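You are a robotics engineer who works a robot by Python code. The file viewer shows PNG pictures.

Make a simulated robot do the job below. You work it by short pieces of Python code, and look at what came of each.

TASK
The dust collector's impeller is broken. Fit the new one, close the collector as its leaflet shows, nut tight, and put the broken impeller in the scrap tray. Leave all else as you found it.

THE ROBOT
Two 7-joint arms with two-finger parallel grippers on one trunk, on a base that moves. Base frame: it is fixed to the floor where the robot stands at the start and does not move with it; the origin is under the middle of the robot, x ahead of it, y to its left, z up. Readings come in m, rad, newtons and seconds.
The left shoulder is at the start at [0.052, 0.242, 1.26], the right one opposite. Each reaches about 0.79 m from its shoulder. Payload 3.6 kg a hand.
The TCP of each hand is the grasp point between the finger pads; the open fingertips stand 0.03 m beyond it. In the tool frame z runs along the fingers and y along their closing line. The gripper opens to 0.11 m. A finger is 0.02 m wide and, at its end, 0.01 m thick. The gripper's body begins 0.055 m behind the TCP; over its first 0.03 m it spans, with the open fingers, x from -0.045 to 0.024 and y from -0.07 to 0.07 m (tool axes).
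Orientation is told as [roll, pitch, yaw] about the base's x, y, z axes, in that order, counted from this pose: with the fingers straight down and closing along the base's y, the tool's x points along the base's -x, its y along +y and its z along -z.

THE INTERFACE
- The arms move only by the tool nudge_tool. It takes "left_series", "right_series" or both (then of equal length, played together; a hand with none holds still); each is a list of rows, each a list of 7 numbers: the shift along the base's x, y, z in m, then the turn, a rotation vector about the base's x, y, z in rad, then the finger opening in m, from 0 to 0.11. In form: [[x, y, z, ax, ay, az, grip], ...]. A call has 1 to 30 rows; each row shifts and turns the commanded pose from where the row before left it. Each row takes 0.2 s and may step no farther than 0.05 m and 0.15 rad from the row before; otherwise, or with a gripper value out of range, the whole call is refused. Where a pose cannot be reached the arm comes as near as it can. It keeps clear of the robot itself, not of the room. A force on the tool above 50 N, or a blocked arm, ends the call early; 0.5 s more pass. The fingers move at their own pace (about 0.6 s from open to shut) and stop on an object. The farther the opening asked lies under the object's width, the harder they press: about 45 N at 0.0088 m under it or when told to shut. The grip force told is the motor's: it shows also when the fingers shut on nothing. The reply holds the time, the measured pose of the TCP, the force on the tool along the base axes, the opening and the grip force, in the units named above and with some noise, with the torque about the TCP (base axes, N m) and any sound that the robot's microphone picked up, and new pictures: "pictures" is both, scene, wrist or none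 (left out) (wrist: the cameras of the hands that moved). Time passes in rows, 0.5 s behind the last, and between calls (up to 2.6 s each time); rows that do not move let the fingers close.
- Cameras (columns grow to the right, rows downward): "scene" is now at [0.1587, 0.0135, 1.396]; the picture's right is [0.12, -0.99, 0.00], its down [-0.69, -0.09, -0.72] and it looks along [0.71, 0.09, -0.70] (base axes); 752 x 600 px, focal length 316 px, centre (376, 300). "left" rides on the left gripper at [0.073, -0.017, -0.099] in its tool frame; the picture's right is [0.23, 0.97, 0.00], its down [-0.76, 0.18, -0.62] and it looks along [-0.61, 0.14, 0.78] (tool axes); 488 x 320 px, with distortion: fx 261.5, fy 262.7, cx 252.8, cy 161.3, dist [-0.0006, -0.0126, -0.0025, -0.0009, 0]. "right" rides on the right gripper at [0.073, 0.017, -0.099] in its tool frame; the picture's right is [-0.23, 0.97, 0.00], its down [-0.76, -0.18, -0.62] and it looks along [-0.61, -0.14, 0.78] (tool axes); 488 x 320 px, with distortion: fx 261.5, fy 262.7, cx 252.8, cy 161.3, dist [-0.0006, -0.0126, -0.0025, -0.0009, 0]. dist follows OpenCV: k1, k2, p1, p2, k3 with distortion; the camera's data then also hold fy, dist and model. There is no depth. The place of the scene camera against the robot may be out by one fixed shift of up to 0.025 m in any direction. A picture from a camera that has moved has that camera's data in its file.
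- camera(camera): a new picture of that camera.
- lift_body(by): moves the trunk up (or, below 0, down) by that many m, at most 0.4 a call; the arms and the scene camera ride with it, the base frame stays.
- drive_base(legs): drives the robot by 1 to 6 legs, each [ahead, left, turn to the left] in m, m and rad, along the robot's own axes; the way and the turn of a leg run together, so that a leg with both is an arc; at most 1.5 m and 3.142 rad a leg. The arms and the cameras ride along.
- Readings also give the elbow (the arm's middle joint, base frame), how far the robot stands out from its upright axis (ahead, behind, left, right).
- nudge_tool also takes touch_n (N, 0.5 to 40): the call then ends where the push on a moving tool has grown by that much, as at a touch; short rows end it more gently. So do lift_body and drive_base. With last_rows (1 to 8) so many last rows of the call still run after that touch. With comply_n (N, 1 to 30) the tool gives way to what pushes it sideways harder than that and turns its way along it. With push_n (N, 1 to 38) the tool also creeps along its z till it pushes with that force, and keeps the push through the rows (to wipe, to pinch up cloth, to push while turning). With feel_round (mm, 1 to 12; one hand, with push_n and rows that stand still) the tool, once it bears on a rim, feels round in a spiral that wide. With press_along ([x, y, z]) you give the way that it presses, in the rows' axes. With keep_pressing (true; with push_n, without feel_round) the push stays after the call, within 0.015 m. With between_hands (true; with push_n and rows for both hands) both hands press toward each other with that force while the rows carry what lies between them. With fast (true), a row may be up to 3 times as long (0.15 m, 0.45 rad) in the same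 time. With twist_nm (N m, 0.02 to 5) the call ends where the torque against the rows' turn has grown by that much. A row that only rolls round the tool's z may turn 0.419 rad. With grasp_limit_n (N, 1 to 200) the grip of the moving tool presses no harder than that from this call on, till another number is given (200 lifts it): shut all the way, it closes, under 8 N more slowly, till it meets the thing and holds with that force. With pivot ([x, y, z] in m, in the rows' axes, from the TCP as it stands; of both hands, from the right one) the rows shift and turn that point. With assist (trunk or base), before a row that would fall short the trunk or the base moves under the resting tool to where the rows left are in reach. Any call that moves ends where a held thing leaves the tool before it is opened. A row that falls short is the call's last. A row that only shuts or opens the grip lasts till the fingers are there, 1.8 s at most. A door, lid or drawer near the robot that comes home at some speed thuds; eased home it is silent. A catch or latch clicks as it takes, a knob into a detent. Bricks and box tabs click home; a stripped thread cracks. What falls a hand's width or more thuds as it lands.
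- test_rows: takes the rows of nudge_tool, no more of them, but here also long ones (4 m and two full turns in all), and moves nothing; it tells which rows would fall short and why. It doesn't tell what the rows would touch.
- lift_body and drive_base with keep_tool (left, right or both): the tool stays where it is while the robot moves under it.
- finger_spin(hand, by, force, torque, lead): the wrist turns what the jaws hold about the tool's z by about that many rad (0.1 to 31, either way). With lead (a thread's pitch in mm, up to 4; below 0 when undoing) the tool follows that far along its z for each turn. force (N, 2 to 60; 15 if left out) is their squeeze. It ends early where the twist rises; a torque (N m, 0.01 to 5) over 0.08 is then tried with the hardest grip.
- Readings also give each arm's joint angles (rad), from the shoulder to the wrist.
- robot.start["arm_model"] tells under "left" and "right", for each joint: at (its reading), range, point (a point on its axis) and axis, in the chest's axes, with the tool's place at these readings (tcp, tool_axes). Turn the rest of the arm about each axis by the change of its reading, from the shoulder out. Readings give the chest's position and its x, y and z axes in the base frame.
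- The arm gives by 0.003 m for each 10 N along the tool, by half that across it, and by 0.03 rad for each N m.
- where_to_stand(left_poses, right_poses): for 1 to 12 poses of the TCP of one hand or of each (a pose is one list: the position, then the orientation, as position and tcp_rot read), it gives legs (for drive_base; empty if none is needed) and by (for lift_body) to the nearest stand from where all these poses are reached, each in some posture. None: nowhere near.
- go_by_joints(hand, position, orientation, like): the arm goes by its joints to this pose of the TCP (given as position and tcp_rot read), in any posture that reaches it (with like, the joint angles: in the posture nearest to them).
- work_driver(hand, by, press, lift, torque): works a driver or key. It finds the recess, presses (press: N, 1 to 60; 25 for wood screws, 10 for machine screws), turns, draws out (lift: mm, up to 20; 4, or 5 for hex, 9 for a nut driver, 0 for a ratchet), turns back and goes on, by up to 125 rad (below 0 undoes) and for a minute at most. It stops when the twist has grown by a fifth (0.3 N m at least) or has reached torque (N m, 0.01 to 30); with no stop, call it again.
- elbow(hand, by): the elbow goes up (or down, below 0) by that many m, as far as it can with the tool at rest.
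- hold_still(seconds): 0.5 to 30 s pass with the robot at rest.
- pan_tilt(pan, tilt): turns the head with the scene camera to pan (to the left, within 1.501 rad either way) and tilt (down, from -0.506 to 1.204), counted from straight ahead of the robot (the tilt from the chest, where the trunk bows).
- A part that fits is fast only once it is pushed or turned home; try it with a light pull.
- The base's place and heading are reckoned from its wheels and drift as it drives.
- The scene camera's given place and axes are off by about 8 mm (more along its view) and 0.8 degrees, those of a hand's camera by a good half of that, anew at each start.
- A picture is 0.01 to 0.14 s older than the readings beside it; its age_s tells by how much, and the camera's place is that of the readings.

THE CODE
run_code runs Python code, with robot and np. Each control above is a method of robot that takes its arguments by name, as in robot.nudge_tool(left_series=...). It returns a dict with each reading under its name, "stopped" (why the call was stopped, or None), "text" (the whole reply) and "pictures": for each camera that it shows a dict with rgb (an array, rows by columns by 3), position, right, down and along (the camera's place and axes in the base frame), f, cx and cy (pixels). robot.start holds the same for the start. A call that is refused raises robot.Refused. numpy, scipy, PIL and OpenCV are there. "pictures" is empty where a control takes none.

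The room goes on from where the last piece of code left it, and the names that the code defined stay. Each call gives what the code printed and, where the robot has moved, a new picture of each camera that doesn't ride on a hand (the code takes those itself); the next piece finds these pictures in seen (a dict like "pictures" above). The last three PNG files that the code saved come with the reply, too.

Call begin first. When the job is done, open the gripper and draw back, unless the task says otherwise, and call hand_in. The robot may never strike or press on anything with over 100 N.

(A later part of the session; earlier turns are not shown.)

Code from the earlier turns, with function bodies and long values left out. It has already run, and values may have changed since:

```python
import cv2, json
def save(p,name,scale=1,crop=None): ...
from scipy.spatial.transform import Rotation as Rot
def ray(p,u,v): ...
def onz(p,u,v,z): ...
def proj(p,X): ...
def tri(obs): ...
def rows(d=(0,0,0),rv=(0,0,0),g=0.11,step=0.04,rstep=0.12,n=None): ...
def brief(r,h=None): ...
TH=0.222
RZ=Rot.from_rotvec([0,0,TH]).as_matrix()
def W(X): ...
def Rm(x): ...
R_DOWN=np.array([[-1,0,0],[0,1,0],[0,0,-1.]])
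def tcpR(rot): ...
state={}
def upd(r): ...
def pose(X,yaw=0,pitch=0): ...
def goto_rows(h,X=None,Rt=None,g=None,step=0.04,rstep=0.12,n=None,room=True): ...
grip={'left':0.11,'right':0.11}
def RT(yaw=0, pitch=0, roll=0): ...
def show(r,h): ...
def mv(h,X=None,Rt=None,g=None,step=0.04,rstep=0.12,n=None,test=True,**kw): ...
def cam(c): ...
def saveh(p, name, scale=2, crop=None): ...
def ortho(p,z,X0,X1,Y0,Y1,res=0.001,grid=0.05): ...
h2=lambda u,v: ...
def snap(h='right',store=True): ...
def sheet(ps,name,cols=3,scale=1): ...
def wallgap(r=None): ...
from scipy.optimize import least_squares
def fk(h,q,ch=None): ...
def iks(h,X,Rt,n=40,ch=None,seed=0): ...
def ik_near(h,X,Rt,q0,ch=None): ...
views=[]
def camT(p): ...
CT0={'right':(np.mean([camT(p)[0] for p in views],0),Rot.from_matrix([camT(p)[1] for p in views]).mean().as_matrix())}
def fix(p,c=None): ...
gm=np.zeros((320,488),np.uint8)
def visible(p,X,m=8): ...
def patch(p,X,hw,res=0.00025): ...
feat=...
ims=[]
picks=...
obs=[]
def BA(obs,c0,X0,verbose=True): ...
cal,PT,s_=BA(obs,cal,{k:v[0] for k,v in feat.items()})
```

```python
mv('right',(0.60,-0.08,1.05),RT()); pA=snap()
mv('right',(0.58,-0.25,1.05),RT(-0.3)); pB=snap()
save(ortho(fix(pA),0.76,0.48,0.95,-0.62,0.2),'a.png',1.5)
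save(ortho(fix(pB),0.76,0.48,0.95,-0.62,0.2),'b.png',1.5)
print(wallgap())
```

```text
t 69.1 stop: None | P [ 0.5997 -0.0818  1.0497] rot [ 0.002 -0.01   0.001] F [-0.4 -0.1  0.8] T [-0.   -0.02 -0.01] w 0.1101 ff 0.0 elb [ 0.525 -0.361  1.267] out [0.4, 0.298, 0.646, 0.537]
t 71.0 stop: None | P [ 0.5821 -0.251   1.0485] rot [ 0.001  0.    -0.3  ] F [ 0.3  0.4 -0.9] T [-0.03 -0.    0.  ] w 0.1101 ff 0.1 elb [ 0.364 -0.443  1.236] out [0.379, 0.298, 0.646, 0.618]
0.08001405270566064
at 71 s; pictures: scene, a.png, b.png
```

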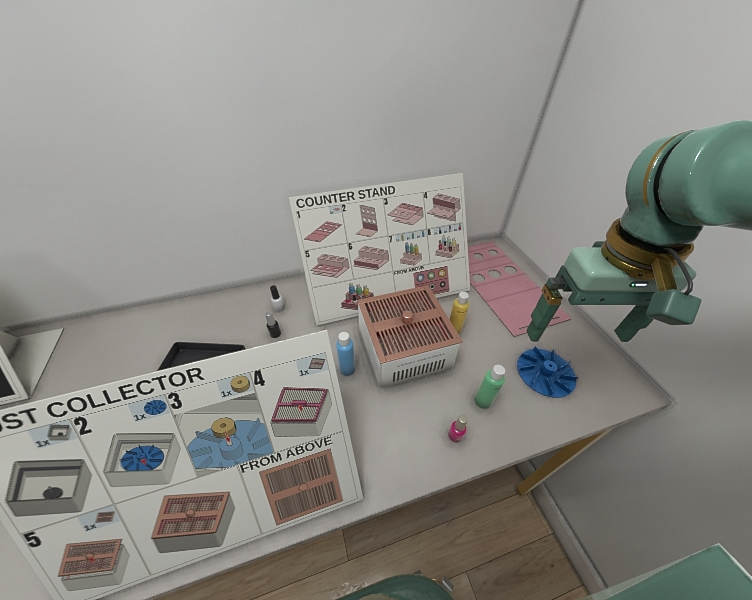

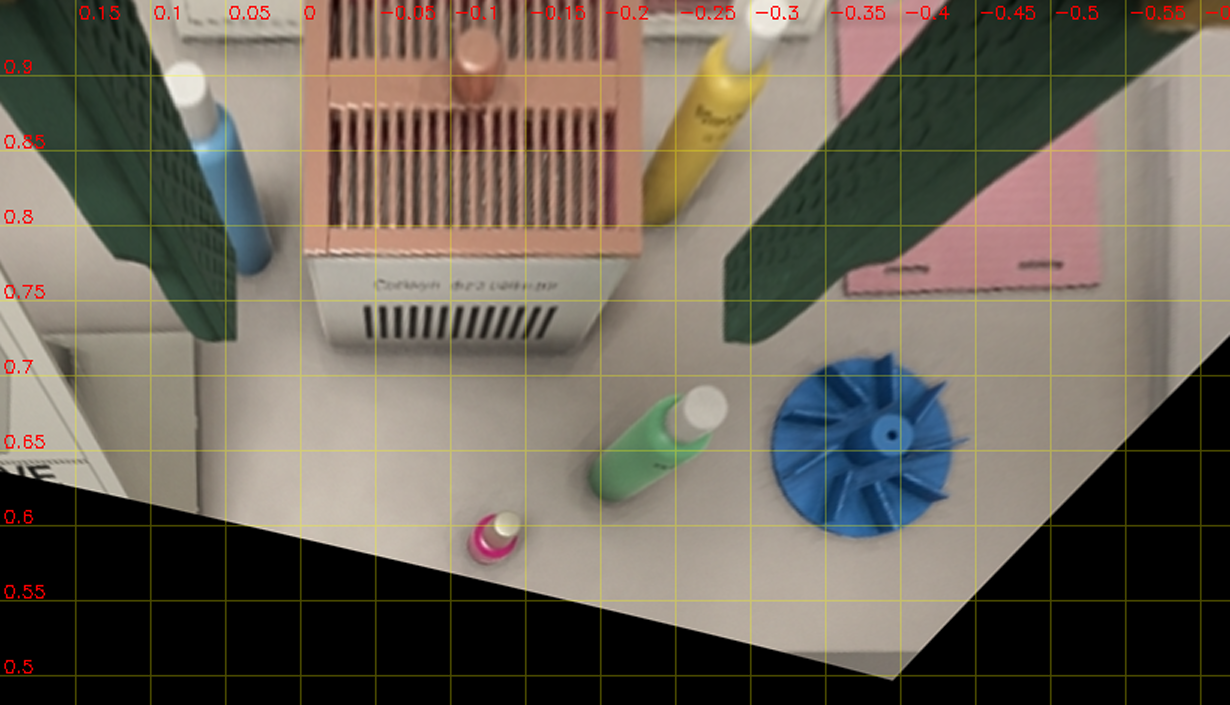

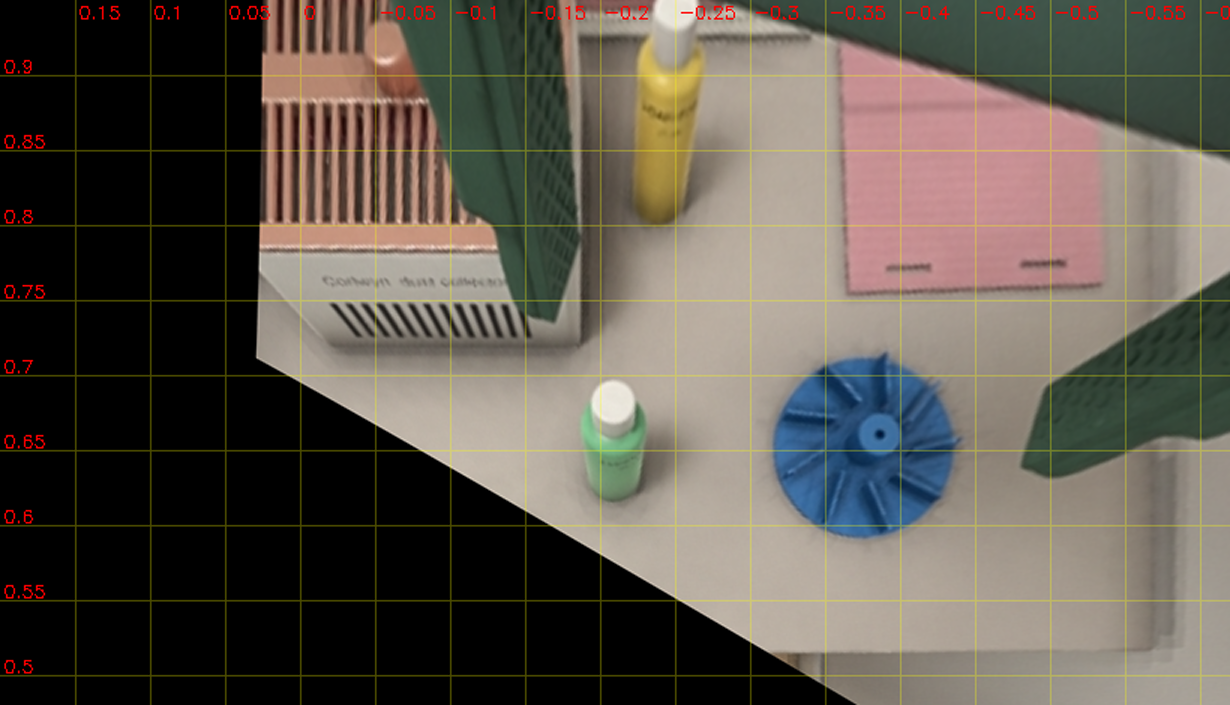

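```python
mv('right',(0.63,-0.33,0.95),RT()); print(wallgap())
mv('right',(0.645,-0.376,0.86),RT()); pC=snap(); print(wallgap(),state['right_joint angles'])
mv('right',(0.625,-0.376,0.84),RT()); pD=snap(); print(wallgap())
save(pC,'a.png',2); save(pD,'b.png',2)
save(np.hstack([ortho(fix(p),0.783,0.58,0.72,-0.446,-0.306,0.00025,0.01) for p in (pC,pD)]),'c.png')
```

```text
t 72.9 stop: None | P [ 0.6276 -0.329   0.951 ] rot [-0.001  0.004 -0.003] F [ 0.  -1.2  0.2] T [-0.01  0.    0.  ] w 0.1101 ff 0.1 elb [ 0.377 -0.441  1.224] out [0.433, 0.298, 0.646, 0.613]
0.08411159860951878
t 74.1 stop: None | P [ 0.6442 -0.3756  0.8591] rot [-0.001  0.001  0.007] F [ 0.  -0.3  0.6] T [-0.04 -0.02  0.03] w 0.1101 ff 0.1 elb [ 0.408 -0.43   1.206] out [0.448, 0.298, 0.647, 0.6]
0.09601405270566066 [1.473, 1.34, -1.939, 1.642, 1.791, -1.185, 0.665]
t 75.3 stop: None | P [ 0.6267 -0.3759  0.8401] rot [ 0.007 -0.004 -0.001] F [ 0.1 -0.3  0.5] T [0.03 0.03 0.01] w 0.1101 ff 0.0 elb [ 0.398 -0.434  1.203] out [0.428, 0.298, 0.646, 0.603]
0.09401405270566066
at 76 s; pictures: scene, a.png, b.png, c.png
```

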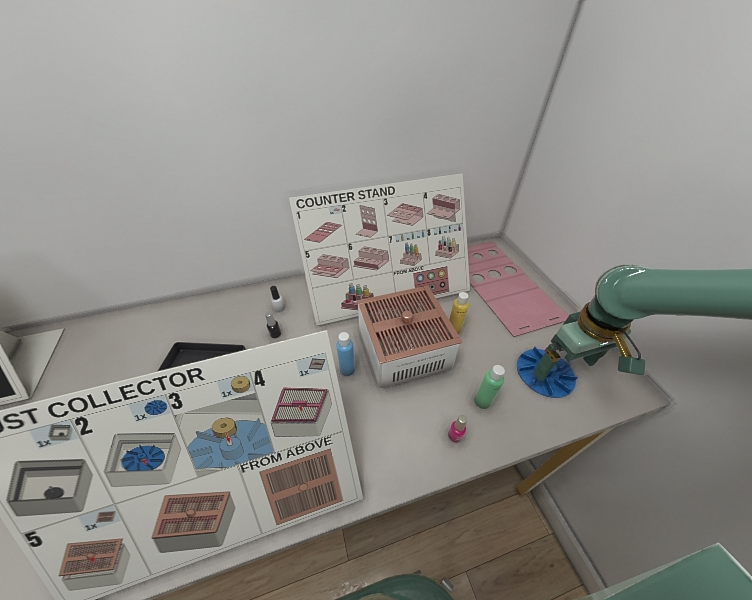

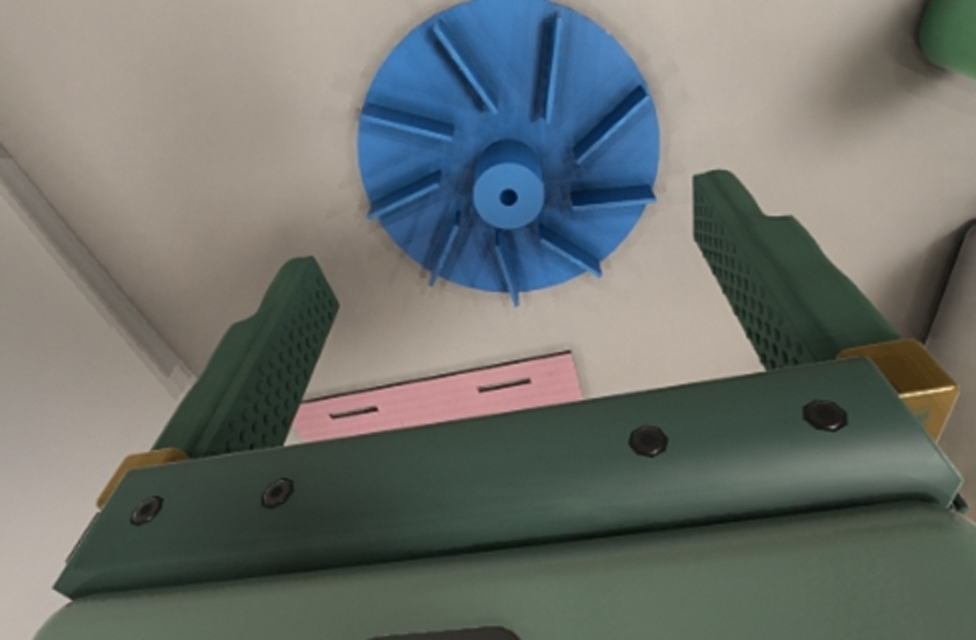

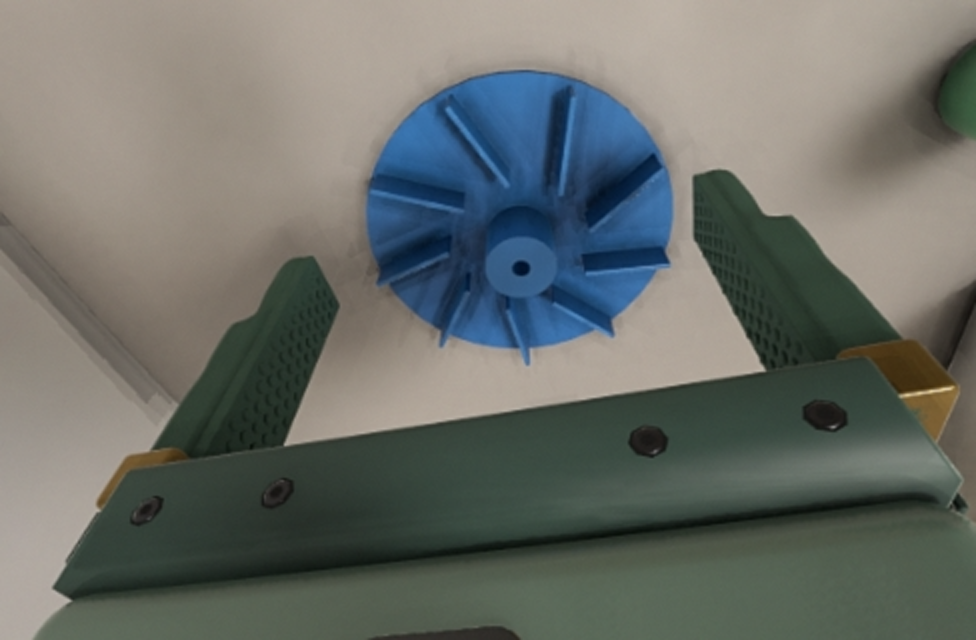

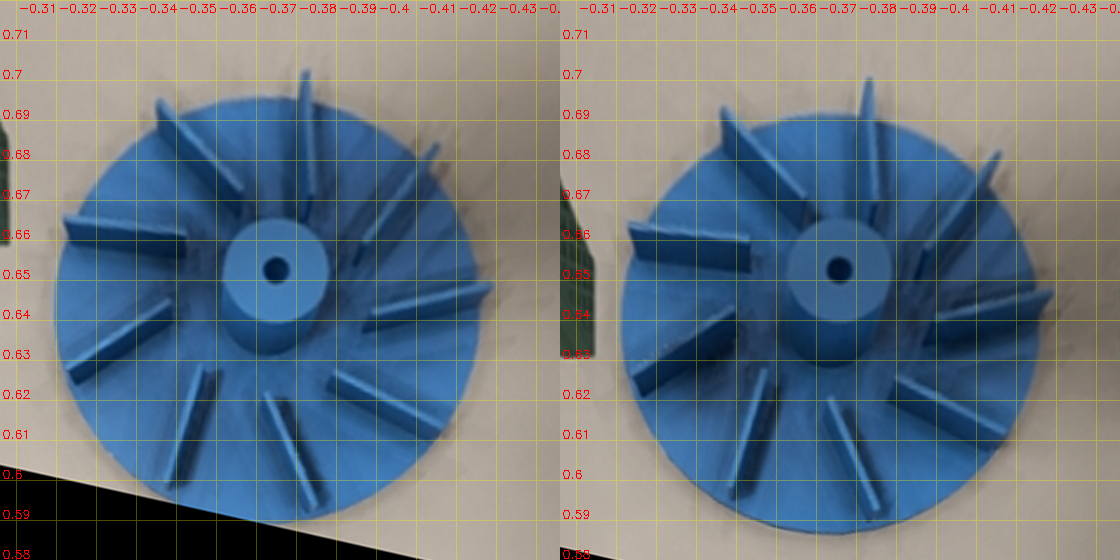

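```python
for i in range(4):
    r=robot.hold_still(seconds=0.5); upd(r); print(Rm(r['right_position']).round(4),r['right_tcp_rot'],r['right_joint angles'],r['right_force'])
mv('right',(0.6525,-0.375,0.83),RT(),g=0.032)
r=robot.nudge_tool(right_series=rows(g=0.032,n=3)); upd(r); show(r,'right')
pE=snap()
def mark(p,pts,name,scale=3,crop=(120,40,400,260),room=True,ret=False):
    im=np.ascontiguousarray(p['rgb'][crop[1]:crop[3],crop[0]:crop[2]]).astype(np.uint8)
    im=cv2.resize(im,None,fx=scale,fy=scale,interpolation=cv2.INTER_CUBIC)
    for X in pts:
        u,v=proj(p,W(X) if room else X)
        cv2.drawMarker(im,(int(round((u-crop[0]+.5)*scale-.5)),int(round((v-crop[1]+.5)*scale-.5))),(255,255,0),cv2.MARKER_CROSS,7,1)
    if ret: return im
    save(im,name)
def toolpts(p,pts): return [Rm(p['tcp']+p['R']@np.array(x)) for x in pts]
w=pE['w']
mark(fix(pE),toolpts(pE,[(sx*0.01,sy*(w/2+t),0.03) for sx in(-1,1) for sy in(-1,1) for t in (0,0.01)]+[(0,0,0.03),(0,0,0)]),'a.png',4)
```

```text
[ 0.6266 -0.3754  0.84  ] [0.006, -0.003, 0.22] [1.421, 1.363, -1.955, 1.665, 1.74, -1.103, 0.66] [0.9, 0.2, 0.1]
[ 0.6266 -0.3754  0.84  ] [0.006, -0.003, 0.22] [1.421, 1.363, -1.955, 1.665, 1.74, -1.103, 0.66] [0.3, 0.0, -0.5]
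[ 0.6266 -0.3755  0.84  ] [0.006, -0.003, 0.218] [1.421, 1.363, -1.955, 1.665, 1.74, -1.103, 0.66] [-1.0, 0.6, 0.5]
[ 0.6266 -0.3754  0.84  ] [0.006, -0.003, 0.218] [1.421, 1.363, -1.955, 1.665, 1.74, -1.103, 0.66] [0.6, -0.5, -1.0]
t 78.6 stop: None | P [ 0.6512 -0.3745  0.8312] rot [-0.001  0.001 -0.001] F [0.3 1.5 0.1] T [-0.03 -0.02 -0.02] w 0.0317 ff 0.1 elb [ 0.427 -0.423  1.193] out [0.454, 0.298, 0.646, 0.594]
t 79.3 stop: None | P [ 0.6518 -0.3743  0.8311] rot [-0.001  0.001 -0.001] F [ 0.1  0.4 -0.3] T [ 0.    0.   -0.03] w 0.0317 ff 0.1 elb [ 0.427 -0.423  1.193] out [0.454, 0.298, 0.646, 0.594]
    {'left_mean force': [-0.37, -0.16, -0.05], 'right_mean force': [0.22, 0.09, -0.18]}
at 80 s; pictures: scene, a.png
```

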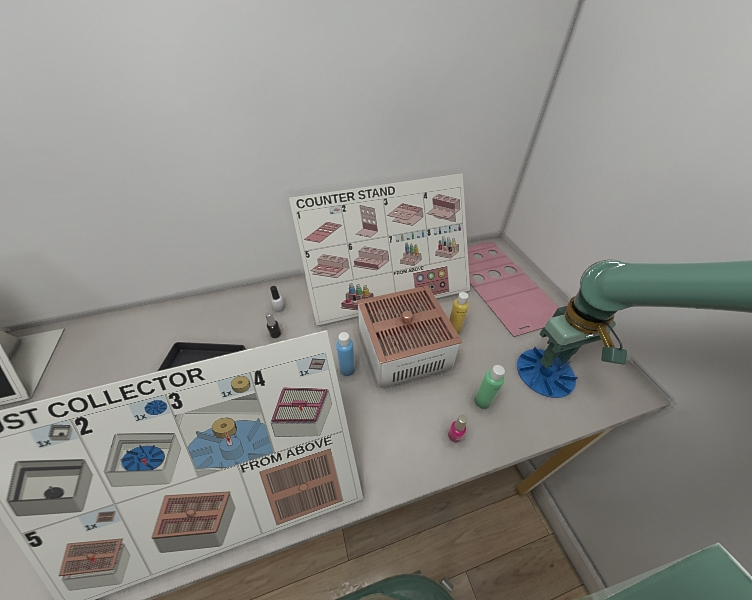

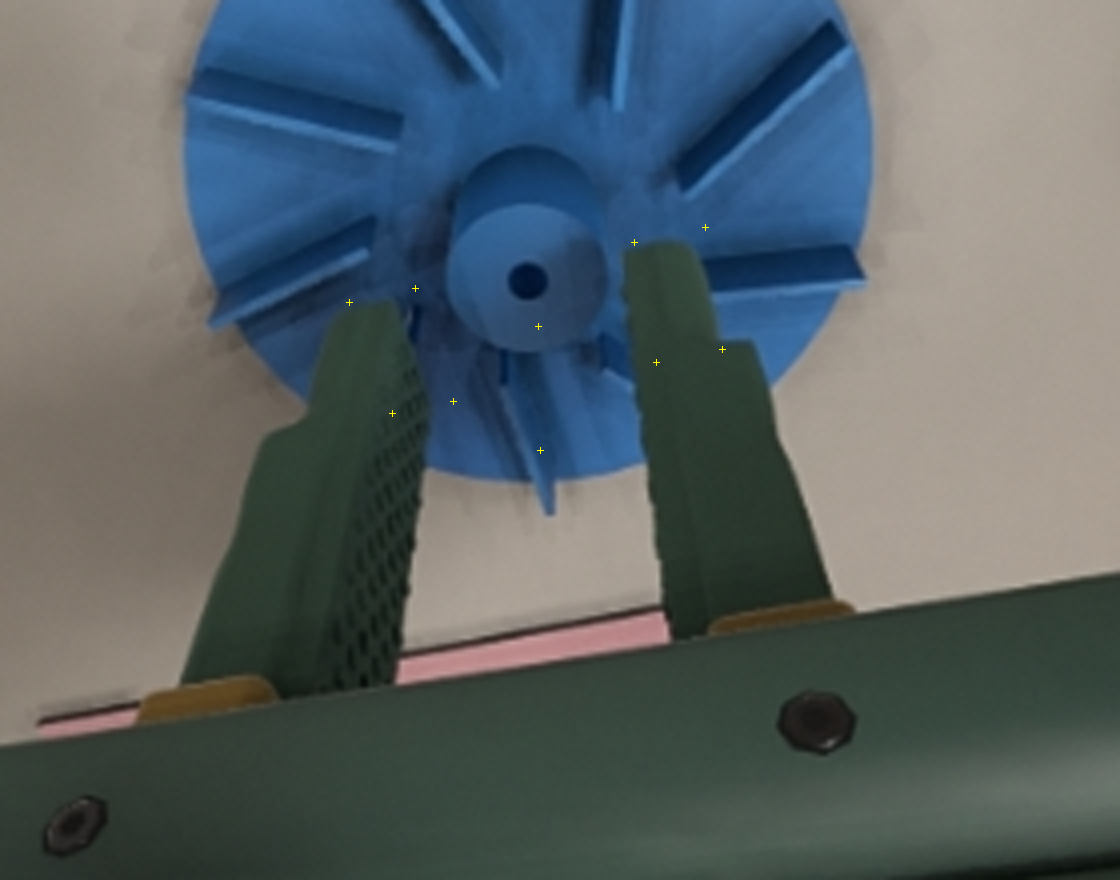

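```python
def snap(h='right',store=True,n=2):
    r=robot.nudge_tool(**{h+'_series':rows(g=grip[h],n=n)},pictures='wrist'); upd(r)
    p=r['pictures'][h]; p['tcp']=np.array(r[h+'_position']); p['R']=tcpR(r[h+'_tcp_rot']); p['w']=r[h+'_grip_width']
    if store: views.append(p)
    return p
close=[]
for X,yaw in [((0.6525,-0.375,0.83),0),((0.6525,-0.375,0.83),0.7),((0.6525,-0.375,0.83),1.4),((0.6525,-0.375,0.83),2.0),((0.6525,-0.375,0.83),-0.7),((0.6525,-0.375,0.83),-1.4),((0.6525,-0.375,0.83),-2.0)]:
    try: mv('right',X,RT(yaw),g=0.06,rstep=0.145)
    except RuntimeError: continue
    p=snap(); close.append(p); t,Rc=camT(p); print('   ',t.round(4),Rot.from_matrix(CT0['right'][1].T@Rc).as_rotvec().round(4),round(wallgap(),3))
    if wallgap()<0.04: break
mv('right',(0.6525,-0.375,0.83),RT(0),rstep=0.145)
save(np.hstack([ortho(fix(p),0.783,0.6325,0.6725-1e-9,-0.395,-0.355-1e-9,0.0002,0.01) for p in close]),'c.png')
```

```text
t 80.6 stop: None | P [ 0.6524 -0.3751  0.8299] rot [-0.001  0.001 -0.001] F [ 0.5 -0.3 -0.3] T [-0.02 -0.03 -0.02] w 0.0598 ff 0.2 elb [ 0.424 -0.42   1.192] out [0.455, 0.298, 0.646, 0.594]
    [ 0.0726  0.017  -0.1003] [ 0.0007 -0.0025  0.0005] 0.103
t 82.7 stop: None | P [ 0.6528 -0.3752  0.8299] rot [-0.001  0.003  0.702] F [-0.   0.3 -0.1] T [0.   0.01 0.  ] w 0.0598 ff 0.0 elb [ 0.422 -0.426  1.192] out [0.455, 0.298, 0.646, 0.594]
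    [ 0.0748  0.0167 -0.1002] [-0.0005 -0.0027 -0.0023] 0.103
t 84.6 stop: None | P [ 0.6506 -0.3755  0.8295] rot [0.003 0.    1.405] F [ 0.4 -0.4  0.5] T [0.02 0.03 0.05] w 0.0598 ff 0.1 elb [ 0.42  -0.424  1.189] out [0.456, 0.298, 0.646, 0.594]
    [ 0.0741  0.0173 -0.0993] [-0.002  -0.0017  0.0028] 0.103
t 86.5 stop: None | P [ 0.6547 -0.3759  0.8302] rot [-0.003 -0.006  2.   ] F [ 0.2 -0.4  0. ] T [ 0.01  0.01 -0.01] w 0.0598 ff 0.1 elb [ 0.424 -0.42   1.19 ] out [0.46, 0.298, 0.646, 0.592]
    [ 0.0729  0.018  -0.0997] [ 0.001  -0.0014  0.0024] 0.105
t 91.3 stop: None | P [ 0.6515 -0.3752  0.8301] rot [-0.004  0.002 -0.702] F [ 0.6 -0.2  0.6] T [ 0.01  0.01 -0.01] w 0.0598 ff 0.2 elb [ 0.426 -0.425  1.194] out [0.456, 0.298, 0.646, 0.594]
    [ 0.0721  0.018  -0.0997] [ 0.0006 -0.0009 -0.0013] 0.103
t 93.1 stop: None | P [ 0.653  -0.3754  0.8311] rot [-2.000e-03 -1.000e-03 -1.399e+00] F [ 0.5 -1.1 -0.2] T [ 0.02 -0.03  0.  ] w 0.0598 ff 0.2 elb [ 0.43  -0.421  1.198] out [0.458, 0.298, 0.646, 0.594]
    [ 0.0723  0.0184 -0.1001] [ 0.0006 -0.0007  0.0028] 0.103
t 95.1 stop: None | P [ 0.6532 -0.3737  0.8281] rot [ 4.000e-03 -1.000e-03 -2.005e+00] F [-0.3  0.5 -0.3] T [-0.01  0.    0.01] w 0.0598 ff 0.1 elb [ 0.431 -0.42   1.2  ] out [0.469, 0.298, 0.646, 0.594]
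    [ 0.0727  0.017  -0.0986] [-0.0006  0.0008 -0.0014] 0.103
t 98.8 stop: None | P [ 0.6526 -0.3757  0.8316] rot [-0.003  0.001  0.005] F [ 0.1 -0.1 -0.2] T [ 0.01 -0.03 -0.01] w 0.0598 ff 0.1 elb [ 0.422 -0.426  1.192] out [0.454, 0.298, 0.646, 0.594]
at 99 s; pictures: scene, c.png
```

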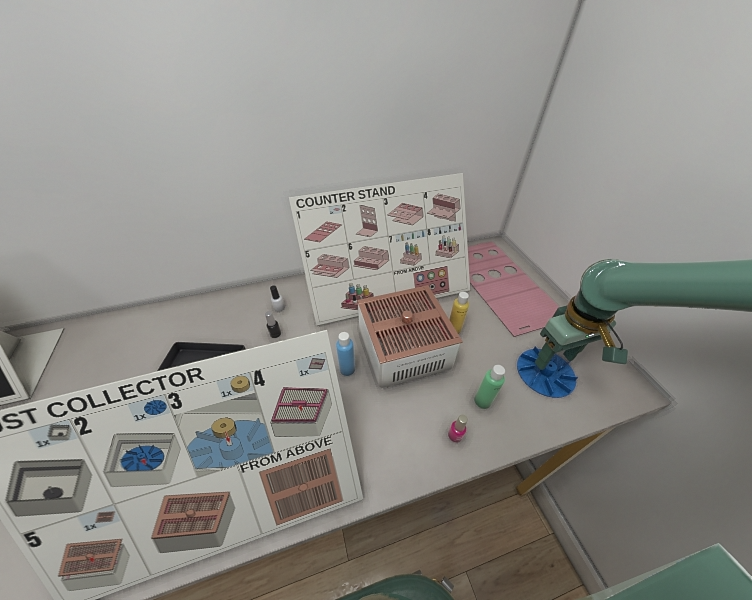

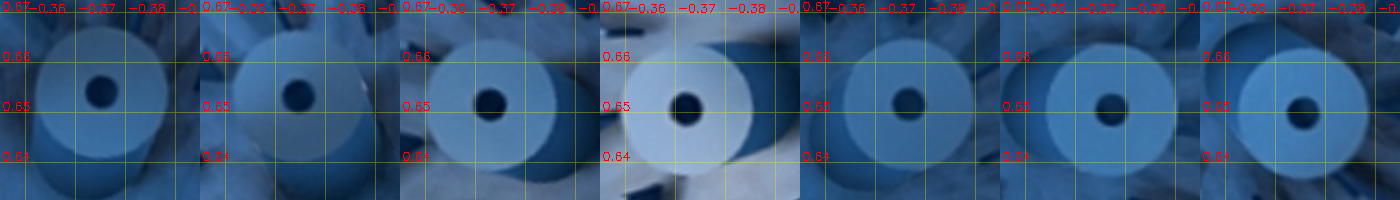

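```python
def blob(p,X,hw=0.006,res=0.0001,dark=True):
    im=ortho(p,X[2],X[0]-hw,X[0]+hw-1e-9,X[1]-hw,X[1]+hw-1e-9,res,0).astype(float).sum(2)
    if not dark: im=-im
    c=im.shape[0]//2
    lo=np.percentile(im,4); hi=np.percentile(im,60)
    m=(im<(lo+hi)/2).astype(np.uint8)
    n,lab,st,cen=cv2.connectedComponentsWithStats(m)
    k=1+np.argmax(st[1:,4]); j,i=cen[k]
    return np.array([X[0]+hw-i*res,X[1]+hw-j*res,X[2]]),2*np.sqrt(st[k,4]/np.pi)*res
obs2=[o for o in obs if o[0]!='imp']
for p in close+[pC,pD,pE,views[0],views[1],views[5],pB]:
    X,d=blob(fix(p),(0.652,-0.375,0.783),0.007); print(X.round(4),round(d,4))
    obs2.append(('imp',p,proj(fix(p),W(X))))
print('camera pose'); calA,PA,sA=BA(obs2,cal,PT)
def fromtcp(p):
    q=dict(p); q['position']=p['tcp']+p['R']@CT0['right'][0]; q['right'],q['down'],q['along']=(p['R']@CT0['right'][1]).T; return q
cache={}
obs3=[(k,cache.setdefault(id(p),fromtcp(p)),uv) for k,p,uv in obs2]
print('tcp pose'); calB,PB,sB=BA(obs3,cal,PT)
print(sA.fun[-6-28:-6].round(1)); print(sB.fun[-6-28:-6].round(1))
```

```text
[ 0.6542 -0.3752  0.783 ] 0.0066
[ 0.6533 -0.3747  0.783 ] 0.0064
[ 0.6516 -0.373   0.783 ] 0.0064
[ 0.6507 -0.3722  0.783 ] 0.0064
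[ 0.6517 -0.3767  0.783 ] 0.0066
[ 0.6505 -0.3773  0.783 ] 0.0065
[ 0.6499 -0.3756  0.783 ] 0.0064
[ 0.6525 -0.3749  0.783 ] 0.0064
[ 0.6526 -0.3758  0.783 ] 0.0064
[ 0.6537 -0.3765  0.783 ] 0.0065
[ 0.6514 -0.3759  0.783 ] 0.0061
[ 0.6515 -0.3757  0.783 ] 0.006
[ 0.651  -0.3756  0.783 ] 0.0062
[ 0.6523 -0.3758  0.783 ] 0.0059
camera pose
cal [ 0.0044  0.0022 -0.0038 -0.0119 -0.     -0.0012] sd [0.0007 0.0003 0.0013 0.0021 0.0013 0.002 ] rms 0.5838876562640705
FR [ 0.8862 -0.1877  0.8583] [0.001  0.0006 0.0016]
NR [ 0.7156 -0.1865  0.8579] [0.0003 0.0004 0.0014]
green [ 0.6311 -0.2083  0.8771] [0.0004 0.0003 0.0013]
imp [ 0.651  -0.3748  0.7852] [0.0002 0.0002 0.0012]
knob [ 0.7995 -0.1018  0.8772] [0.0007 0.0004 0.0017]
s1 [ 0.7582 -0.531   0.7648] [0.0012 0.0018 0.0026]
s2 [ 0.7547 -0.3649  0.7605] [0.0005 0.0006 0.0016]
slot1 [ 0.7719 -0.492   0.7641] [0.0013 0.0016 0.0026]
slot2 [ 0.7687 -0.4034  0.7631] [0.0011 0.001  0.0024]
yellow [ 0.8155 -0.2378  0.8786] [0.0005 0.0004 0.0014]
tcp pose
cal [ 0.0037  0.0017 -0.0048 -0.0065  0.0027  0.0013] sd [0.0007 0.0004 0.0014 0.0021 0.0015 0.002 ] rms 0.5910554523860265
FR [ 0.8851 -0.1857  0.8593] [0.001  0.0006 0.0016]
NR [ 0.7153 -0.1855  0.8578] [0.0003 0.0003 0.0015]
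green [ 0.6306 -0.2075  0.8773] [0.0004 0.0004 0.0014]
imp [ 0.6509 -0.374   0.7844] [0.0002 0.0002 0.0013]
knob [ 0.7996 -0.1014  0.8757] [0.0007 0.0005 0.0016]
s1 [ 0.7584 -0.5329  0.7604] [0.0013 0.0019 0.0027]
s2 [ 0.7541 -0.3636  0.7594] [0.0005 0.0007 0.0017]
slot1 [ 0.7721 -0.4933  0.7601] [0.0013 0.0017 0.0028]
slot2 [ 0.7686 -0.4036  0.7599] [0.0012 0.001  0.0025]
yellow [ 0.8151 -0.2373  0.8786] [0.0005 0.0004 0.0014]
[-1.1 -1.6  1.   0.  -0.8  0.3 -0.1 -0.6  0.3  0.3 -0.1 -0.5  0.1  1.3
 -0.7  0.5  0.5  0.8  1.1 -1.3 -0.1  0.1  0.2  0.2 -0.1  0.1 -0.1 -0.1]
[-0.8 -0.6 -0.2 -0.9 -0.8  0.5  0.7  0.7  2.1  0.5  1.5 -0.5 -1.   0.8
  0.8  0.8 -0.2 -0.5 -0.7 -1.2 -0.2  0.2  0.2  1.1  0.3  0.6 -0.4 -0.1]
at 99 s; pictures: none, as the robot has not moved
```

```python
def avgp(p):
    if 'avg' in p: return p
    q=fromtcp(p); o=dict(p); o['avg']=1
    o['position']=(q['position']+np.array(p['position']))/2
    Ra=np.stack([p['right'],p['down'],p['along']],1); Rb=np.stack([q['right'],q['down'],q['along']],1)
    o['right'],o['down'],o['along']=Rot.from_matrix([Ra,Rb]).mean().as_matrix().T
    return o
cache={}
obs4=[(k,cache.setdefault(id(p),avgp(p)),uv) for k,p,uv in obs2]
cal,PT,s_=BA(obs4,cal,PT)
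F=lambda p: fix(avgp(p))
def fine(h,X,Rt=None,tol=0.0004,it=3,**kw):
    for i in range(it):
        e=np.array(X)-Rm(state[h+'_position'])
        er=0 if Rt is None else np.linalg.norm(Rot.from_matrix(Rt@tcpR(state[h+'_tcp_rot']).T).as_rotvec())
        if np.linalg.norm(e)<tol and er<0.005: break
        rs=goto_rows(h,X,Rt)+rows(g=grip[h],n=1)
        r=robot.nudge_tool(**{h+'_series':rs},**kw); upd(r)
    show(state,h)
mv('right',(0.651,-0.3744,0.822),RT(0),g=0.033); fine('right',(0.651,-0.3744,0.822),RT(0))
p=snap(); w=p['w']
a=mark(F(p),toolpts(p,[(sx*0.01,sy*(w/2+t),0.03) for sx in(-1,1) for sy in(-1,1) for t in (0,0.01)]+[(0,0,0.03),(0,0,0.0376)]),'a.png',4)
```

```text
cal [ 0.0042  0.002  -0.0044 -0.0095  0.0014  0.    ] sd [0.0005 0.0002 0.001  0.0016 0.001  0.0015] rms 0.44609835318618335
FR [ 0.8857 -0.1866  0.8589] [0.0008 0.0004 0.0012]
NR [ 0.7154 -0.1859  0.8582] [0.0002 0.0002 0.001 ]
green [ 0.6308 -0.2079  0.8772] [0.0003 0.0003 0.001 ]
imp [ 0.6509 -0.3744  0.7848] [0.0001 0.0001 0.0009]
knob [ 0.7994 -0.1014  0.8769] [0.0005 0.0004 0.0011]
s1 [ 0.7584 -0.532   0.7626] [0.0009 0.0014 0.002 ]
s2 [ 0.7544 -0.3642  0.7601] [0.0004 0.0005 0.0012]
slot1 [ 0.7721 -0.4927  0.7621] [0.001  0.0012 0.002 ]
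slot2 [ 0.7687 -0.4035  0.7615] [0.0009 0.0008 0.0018]
yellow [ 0.8152 -0.2374  0.8789] [0.0004 0.0003 0.0011]
t 99.5 stop: None | P [ 0.6507 -0.3742  0.8204] rot [-0.004 -0.002 -0.006] F [ 0.6 -0.9 -0.6] T [-0.01  0.02  0.04] w 0.0329 ff 0.1 elb [ 0.431 -0.419  1.19 ] out [0.453, 0.298, 0.646, 0.593]
t 101.2 stop: None | P [ 0.6488 -0.3733  0.8221] rot [ 0.    -0.004  0.003] F [-0.8 -0.2  0.2] T [ 0.01 -0.   -0.03] w 0.0329 ff 0.1 elb [ 0.424 -0.419  1.192] out [0.452, 0.298, 0.646, 0.593]
    {'left_mean force': [0.14, 0.02, 0.19], 'right_mean force': [-0.09, -0.18, 0.01], 'cut short': 'leg 1'}
at 102 s; pictures: scene, a.png
```

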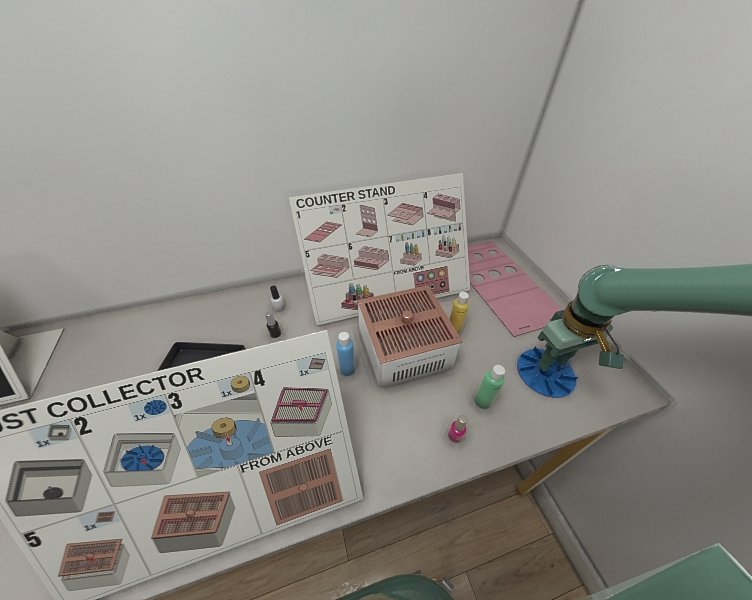

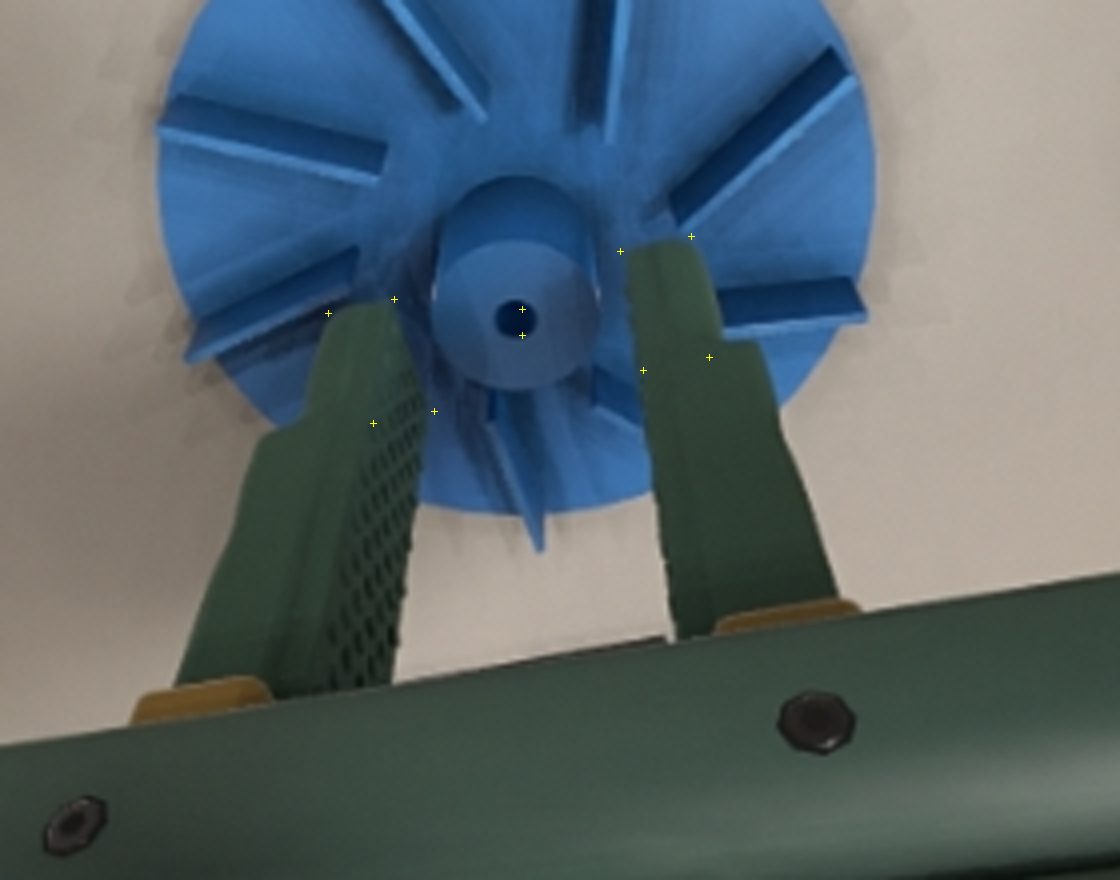

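```python
def intool(p):
    # a picture whose 'base' frame is a nominal frame with tool at the origin (pointing down, yaw 0 in room)
    q=dict(p); Rt=RT(0); q['position']=Rt@CT0['right'][0]; q['right'],q['down'],q['along']=(Rt@CT0['right'][1]).T
    return fix(q)
c=np.zeros(3); log=[]
for d in [(0,0,0),(0.002,0,0),(0.001,0,0),(0,0.001,0),(-0.001,0,0),(0,-0.002,0),(0,0.001,0),(0.0005,0,0),(-0.0005,0,0),(0,0,0.01),(0,0,-0.01)]:
    c+=d
    r=robot.nudge_tool(right_series=rows(W(d),g=0.033)); upd(r)
    p=snap(store=False)
    X,_=blob(intool(p),(0,0,-0.037-c[2]),0.007)
    print('cmd',(c*1000).round(1),'img',(-X[:2]*1000).round(1),'read',((Rm(p['tcp'])-[0.6509,-0.3744,0.822])*1000).round(1),'fk',((Rm(fk('right',state['right_joint angles'])[0])-[0.6509,-0.3744,0.822])*1000).round(1),np.round(np.array(state['right_tcp_rot'])-[0,0,TH],3))
```

```text
cmd [0. 0. 0.] img [-0.6  1.5] read [-1.9  1.1 -0.3] fk [-0.4  1.9 -0.3] [ 0.002 -0.004  0.003]
cmd [2. 0. 0.] img [0.4 1.3] read [ 0.6  0.6 -2.2] fk [ 1.2  1.5 -0.3] [ 0.002 -0.004  0.003]
cmd [3. 0. 0.] img [2.  0.9] read [ 2.   0.9 -1.3] fk [1.9 1.1 0.1] [ 0.002 -0.004  0.003]
cmd [3. 1. 0.] img [2.1 2.7] read [ 0.4  1.5 -0.9] fk [2.7 3.4 0.7] [ 0.002 -0.004  0.003]
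cmd [2. 1. 0.] img [0.9 2.1] read [ 0.3  2.1 -1. ] fk [1.9 2.5 0.1] [ 0.002 -0.004  0.003]
cmd [ 2. -1.  0.] img [1.  0.1] read [ 1.5  0.6 -0.6] fk [1.9 0.2 0.8] [ 0.002 -0.004  0.003]
cmd [2. 0. 0.] img [1.4 1.1] read [ 0.7  0.6 -1.2] fk [ 1.8  1.5 -0.1] [ 0.002 -0.004  0.003]
cmd [2.5 0.  0. ] img [1.4 1.1] read [ 0.7  0.6 -1.2] fk [ 1.8  1.5 -0.1] [ 0.002 -0.004  0.003]
cmd [2. 0. 0.] img [1.4 1.1] read [ 0.7  0.6 -1.2] fk [ 1.8  1.5 -0.1] [ 0.002 -0.004  0.003]
cmd [ 2.  0. 10.] img [1.2 1.2] read [1.3 0.8 9.4] fk [ 1.9  1.3 10.8] [ 0.002 -0.004  0.003]
cmd [2. 0. 0.] img [1.1 0.7] read [ 0.6  0.4 -0.5] fk [1.7 2.  0.5] [-0.006  0.     0.002]
at 113 s; pictures: scene
```

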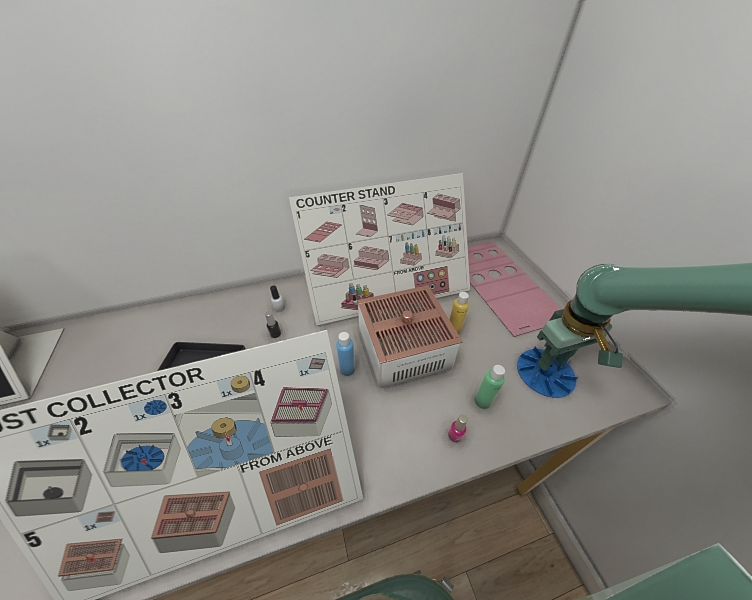

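```python
hist=[]
def upd(r):
    for k in list(state):
        if k not in robot.start: state.pop(k)
    state.update({k:v for k,v in r.items() if k not in('pictures','text')})
    if 'right_joint angles' in r:
        p,R,_=fk('right',r['right_joint angles']); U,_,Vt=np.linalg.svd(R); R=U@Vt
        dp=np.array(r['right_position'])-p; dr=Rot.from_matrix(tcpR(r['right_tcp_rot'])@R.T).as_rotvec()
        if not hist or np.linalg.norm(hist[-1][0]-dp)>0.0003: hist.append((dp,dr,p))
        H=hist[-25:]; wts=np.array([0.93**(len(H)-1-i)/(1+(np.linalg.norm(x[2]-p)/0.2)**2) for i,x in enumerate(H)]); wts/=wts.sum()
        state['P']=p+wts@np.array([x[0] for x in H]); state['R']=Rot.from_rotvec(wts@np.array([x[1] for x in H])).as_matrix()@R
    return r
for k in range(5): hist.append((W((-0.001,-0.0007,-0.001)),np.zeros(3),W((0.65,-0.37,0.82))))
upd(robot.hold_still(seconds=0.5))
def cur(h='right'):
    if h=='right': return state['P'],state['R']
    return np.array(state[h+'_position']),tcpR(state[h+'_tcp_rot'])
def goto_rows(h,X=None,Rt=None,g=None,step=0.04,rstep=0.12,n=None,room=True):
    p,Rc=cur(h)
    d=np.zeros(3) if X is None else (W(X) if room else np.array(X))-p
    rv=np.zeros(3) if Rt is None else Rot.from_matrix(Rt@Rc.T).as_rotvec()
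    return rows(d,rv,grip[h] if g is None else g,step,rstep,n)
def show(r,h='right'):
    p,R=cur(h)
    rv=Rot.from_matrix(RZ.T@R@R_DOWN.T).as_euler('xyz')
    print('t %.1f'%r['t'],'stop:',r['stopped'],'| P',Rm(p).round(4),'rot',rv.round(3),'F',Rm(r[h+'_force']).round(1),'T',Rm(r[h+'_ft_torque']).round(2),'w',r[h+'_grip_width'],'ff',r[h+'_finger_force'],'elb',Rm(r[h+'_elbow']).round(2),'wall %.3f'%wallgap())
    ex={k:v for k,v in r.items() if k not in robot.start and 'joints allow' not in k and k not in('P','R') and not k.startswith('left_' if h=='right' else 'right_')}
    if ex: print('   ',ex)
def snap(h='right',n=2,store=False):
    r=robot.nudge_tool(**{h+'_series':rows(g=grip[h],n=n)},pictures='wrist'); upd(r)
    p=r['pictures'][h]; p['tcp'],p['R']=cur(h); p['w']=r[h+'_grip_width']
    if h=='right': p=fix(fromtcp(p)); 
    return p
def rel(d=(0,0,0),rv=(0,0,0),g=None,h='right',step=0.04,rstep=0.12,n=None,hold=0,quiet=False,**kw):
    if g is not None: grip[h]=g
    r=robot.nudge_tool(**{h+'_series':rows(W(d),W(rv),grip[h],step,rstep,n)+(rows(g=grip[h],n=hold) if hold else [])},**kw); upd(r)
    if not quiet: show(r,h)
    return r
def P(): return Rm(state['P'])
rel((-0.0011,-0.0008,0))
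p=snap(); X,_=blob(intool(p),(0,0,-0.0372),0.007); print(X)
r=rel((0,0,-0.021),step=0.003,touch_n=3)
p=snap(); save(p,'a.png',4,(120,40,400,260))
```

```text
t 113.6 stop: None | P [ 0.6503 -0.3741  0.821 ] rot [-0.006 -0.     0.001] F [ 0.2 -0.   0.8] T [-0.    0.03 -0.03] w 0.0329 ff 0.0 elb [ 0.43 -0.42  1.19] wall 0.104
[ 0.00025054 -0.00014834 -0.0372    ]
t 116.0 stop: stopped in row 7 (right hand): the force on the tool changed by as much as was asked; the commanded pose now lies on the row's line, as far along as the tool got | P [ 0.6511 -0.3741  0.8064] rot [-0.007 -0.001  0.003] F [0.3 0.2 0.9] T [ 0.01  0.03 -0.03] w 0.0328 ff 0.1 elb [ 0.44 -0.42  1.18] wall 0.107
    {'stopped in row 7 (right hand)': "the force on the tool changed by as much as was asked; the commanded pose now lies on the row's line, as far along as the tool got"}
at 117 s; pictures: scene, a.png
```

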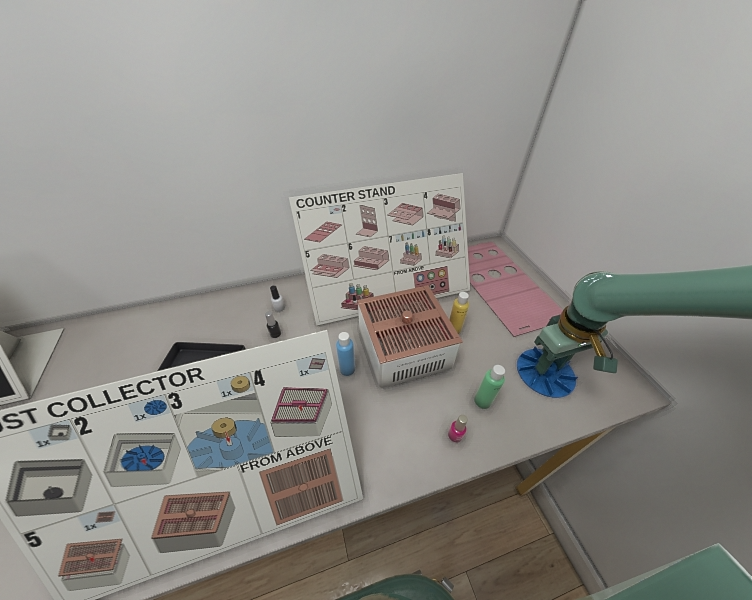

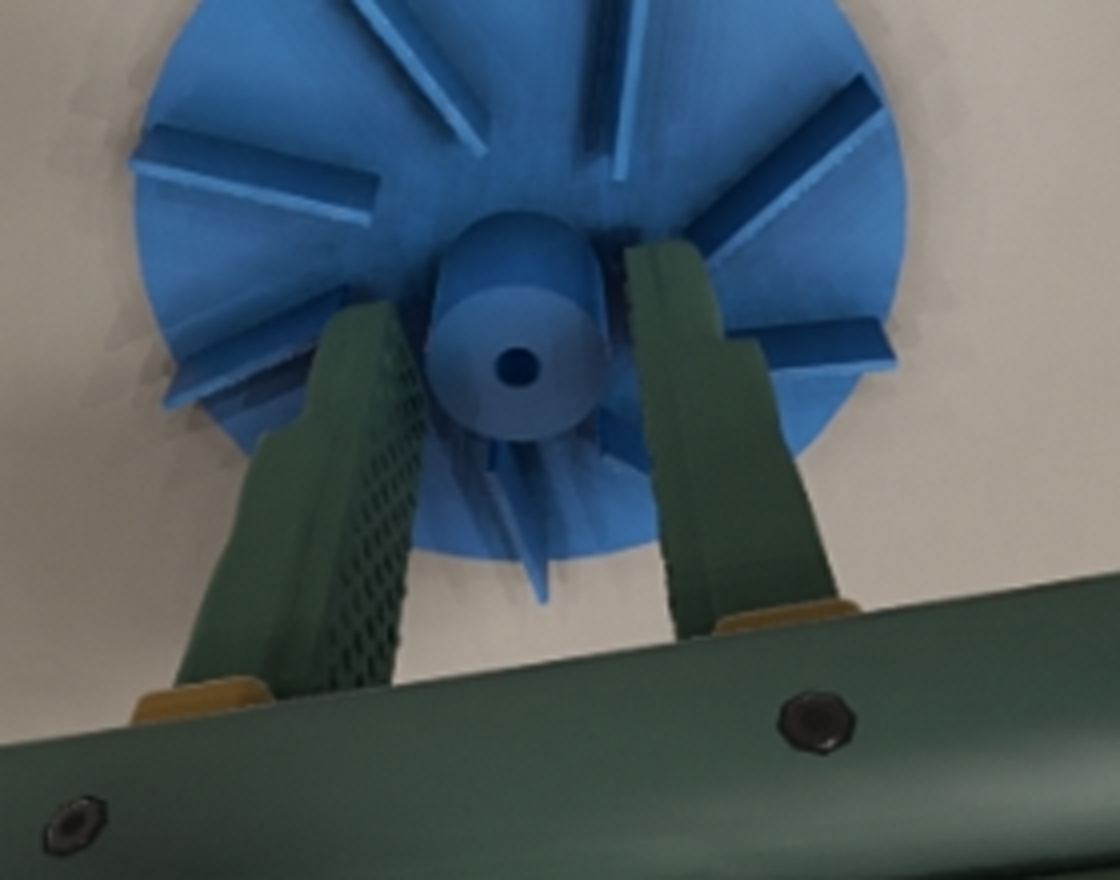

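```python
rel((0,0,0.001))
rel(g=0.0,n=1,hold=3,grasp_limit_n=30)
p0=snap()
rel((0,0,0.02),step=0.01)
p1=snap()
for p in (p0,p1):
    X,d=blob(intool(p),(0,0,-0.0225),0.007); print(X,d)
save(np.hstack([p0['rgb'][40:260,120:400],p1['rgb'][40:260,120:400]]),'a.png',2.5)
```

```text
t 116.9 stop: None | P [ 0.6517 -0.373   0.8069] rot [-0.007 -0.002  0.001] F [ 0.2 -0.2 -0.7] T [ 0.03 -0.04  0.01] w 0.0329 ff 0.2 elb [ 0.44 -0.42  1.18] wall 0.107
t 118.6 stop: None | P [ 0.6506 -0.3734  0.807 ] rot [-0.008  0.001  0.003] F [-0.7  0.2  1.2] T [-0.03 -0.    0.  ] w 0.025 ff 26.2 elb [ 0.44 -0.42  1.19] wall 0.107
    {'right_mean force': [0.01, -0.14, 0.96]}
t 120.0 stop: None | P [ 0.6514 -0.3741  0.8259] rot [-0.006 -0.     0.001] F [-1.2 -1.2 -1.1] T [0.   0.02 0.02] w 0.025 ff 26.7 elb [ 0.43 -0.42  1.19] wall 0.103
[-0.00123546 -0.00023365 -0.0225    ] 0.006227589945768192
[-0.0012369 -0.0002087 -0.0225   ] 0.006227589945768192
at 121 s; pictures: scene, a.png
```

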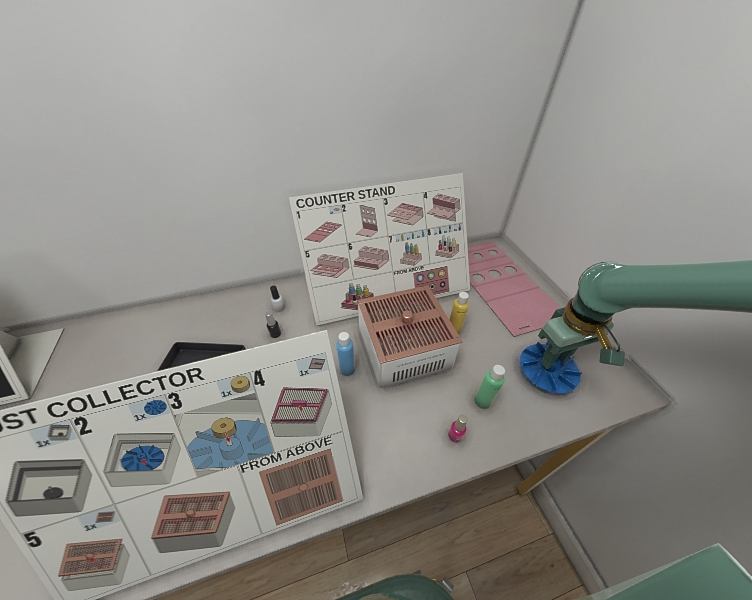

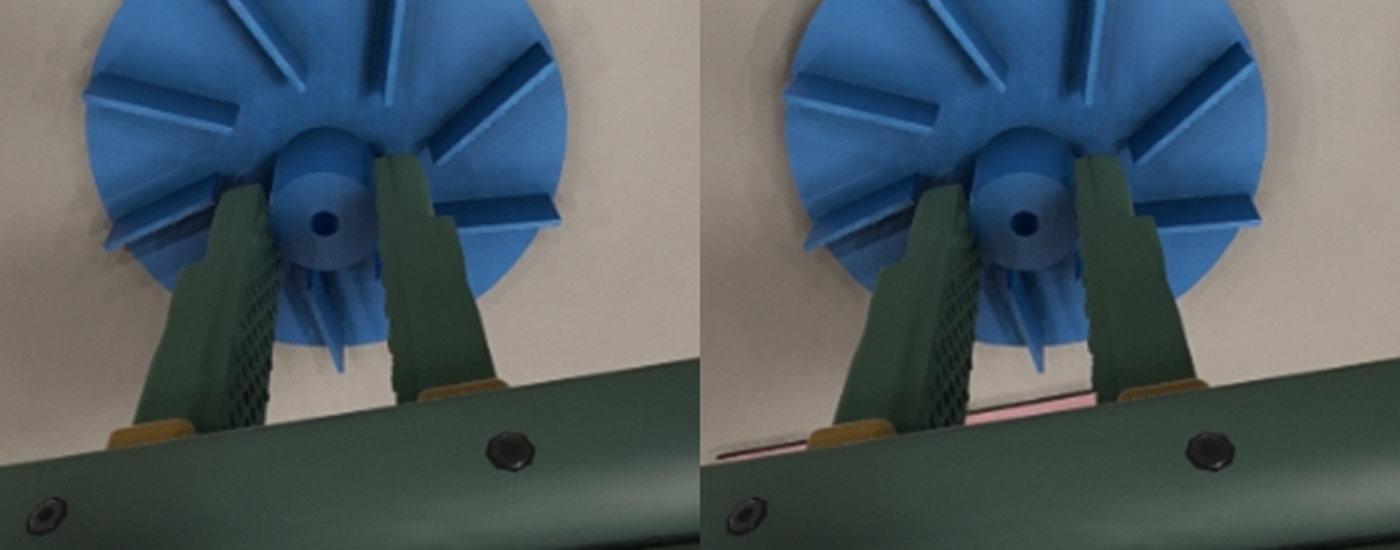

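```python
mv('right',(0.725,-0.298,0.826),step=0.02)
r=rel((0,0,-0.022),step=0.002,touch_n=3)
p=snap(); save(p,'a.png',2)
```

```text
t 122.3 stop: None | P [ 0.7248 -0.2973  0.8259] rot [-0.006  0.     0.002] F [-0.2 -0.4 -0.7] T [ 0.02 -0.01  0.01] w 0.025 ff 26.5 elb [ 0.5  -0.38  1.18] wall 0.140
t 125.2 stop: stopped in row 11 (right hand): the force on the tool changed by as much as was asked; the commanded pose now lies on the row's line, as far along as the tool got | P [ 0.7249 -0.2974  0.8074] rot [-0.006  0.001  0.004] F [-0.2  0.3 -0.6] T [-0.01  0.    0.  ] w 0.025 ff 26.7 elb [ 0.5  -0.37  1.17] wall 0.146
    {'stopped in row 11 (right hand)': "the force on the tool changed by as much as was asked; the commanded pose now lies on the row's line, as far along as the tool got"}
at 126 s; pictures: scene, a.png
```

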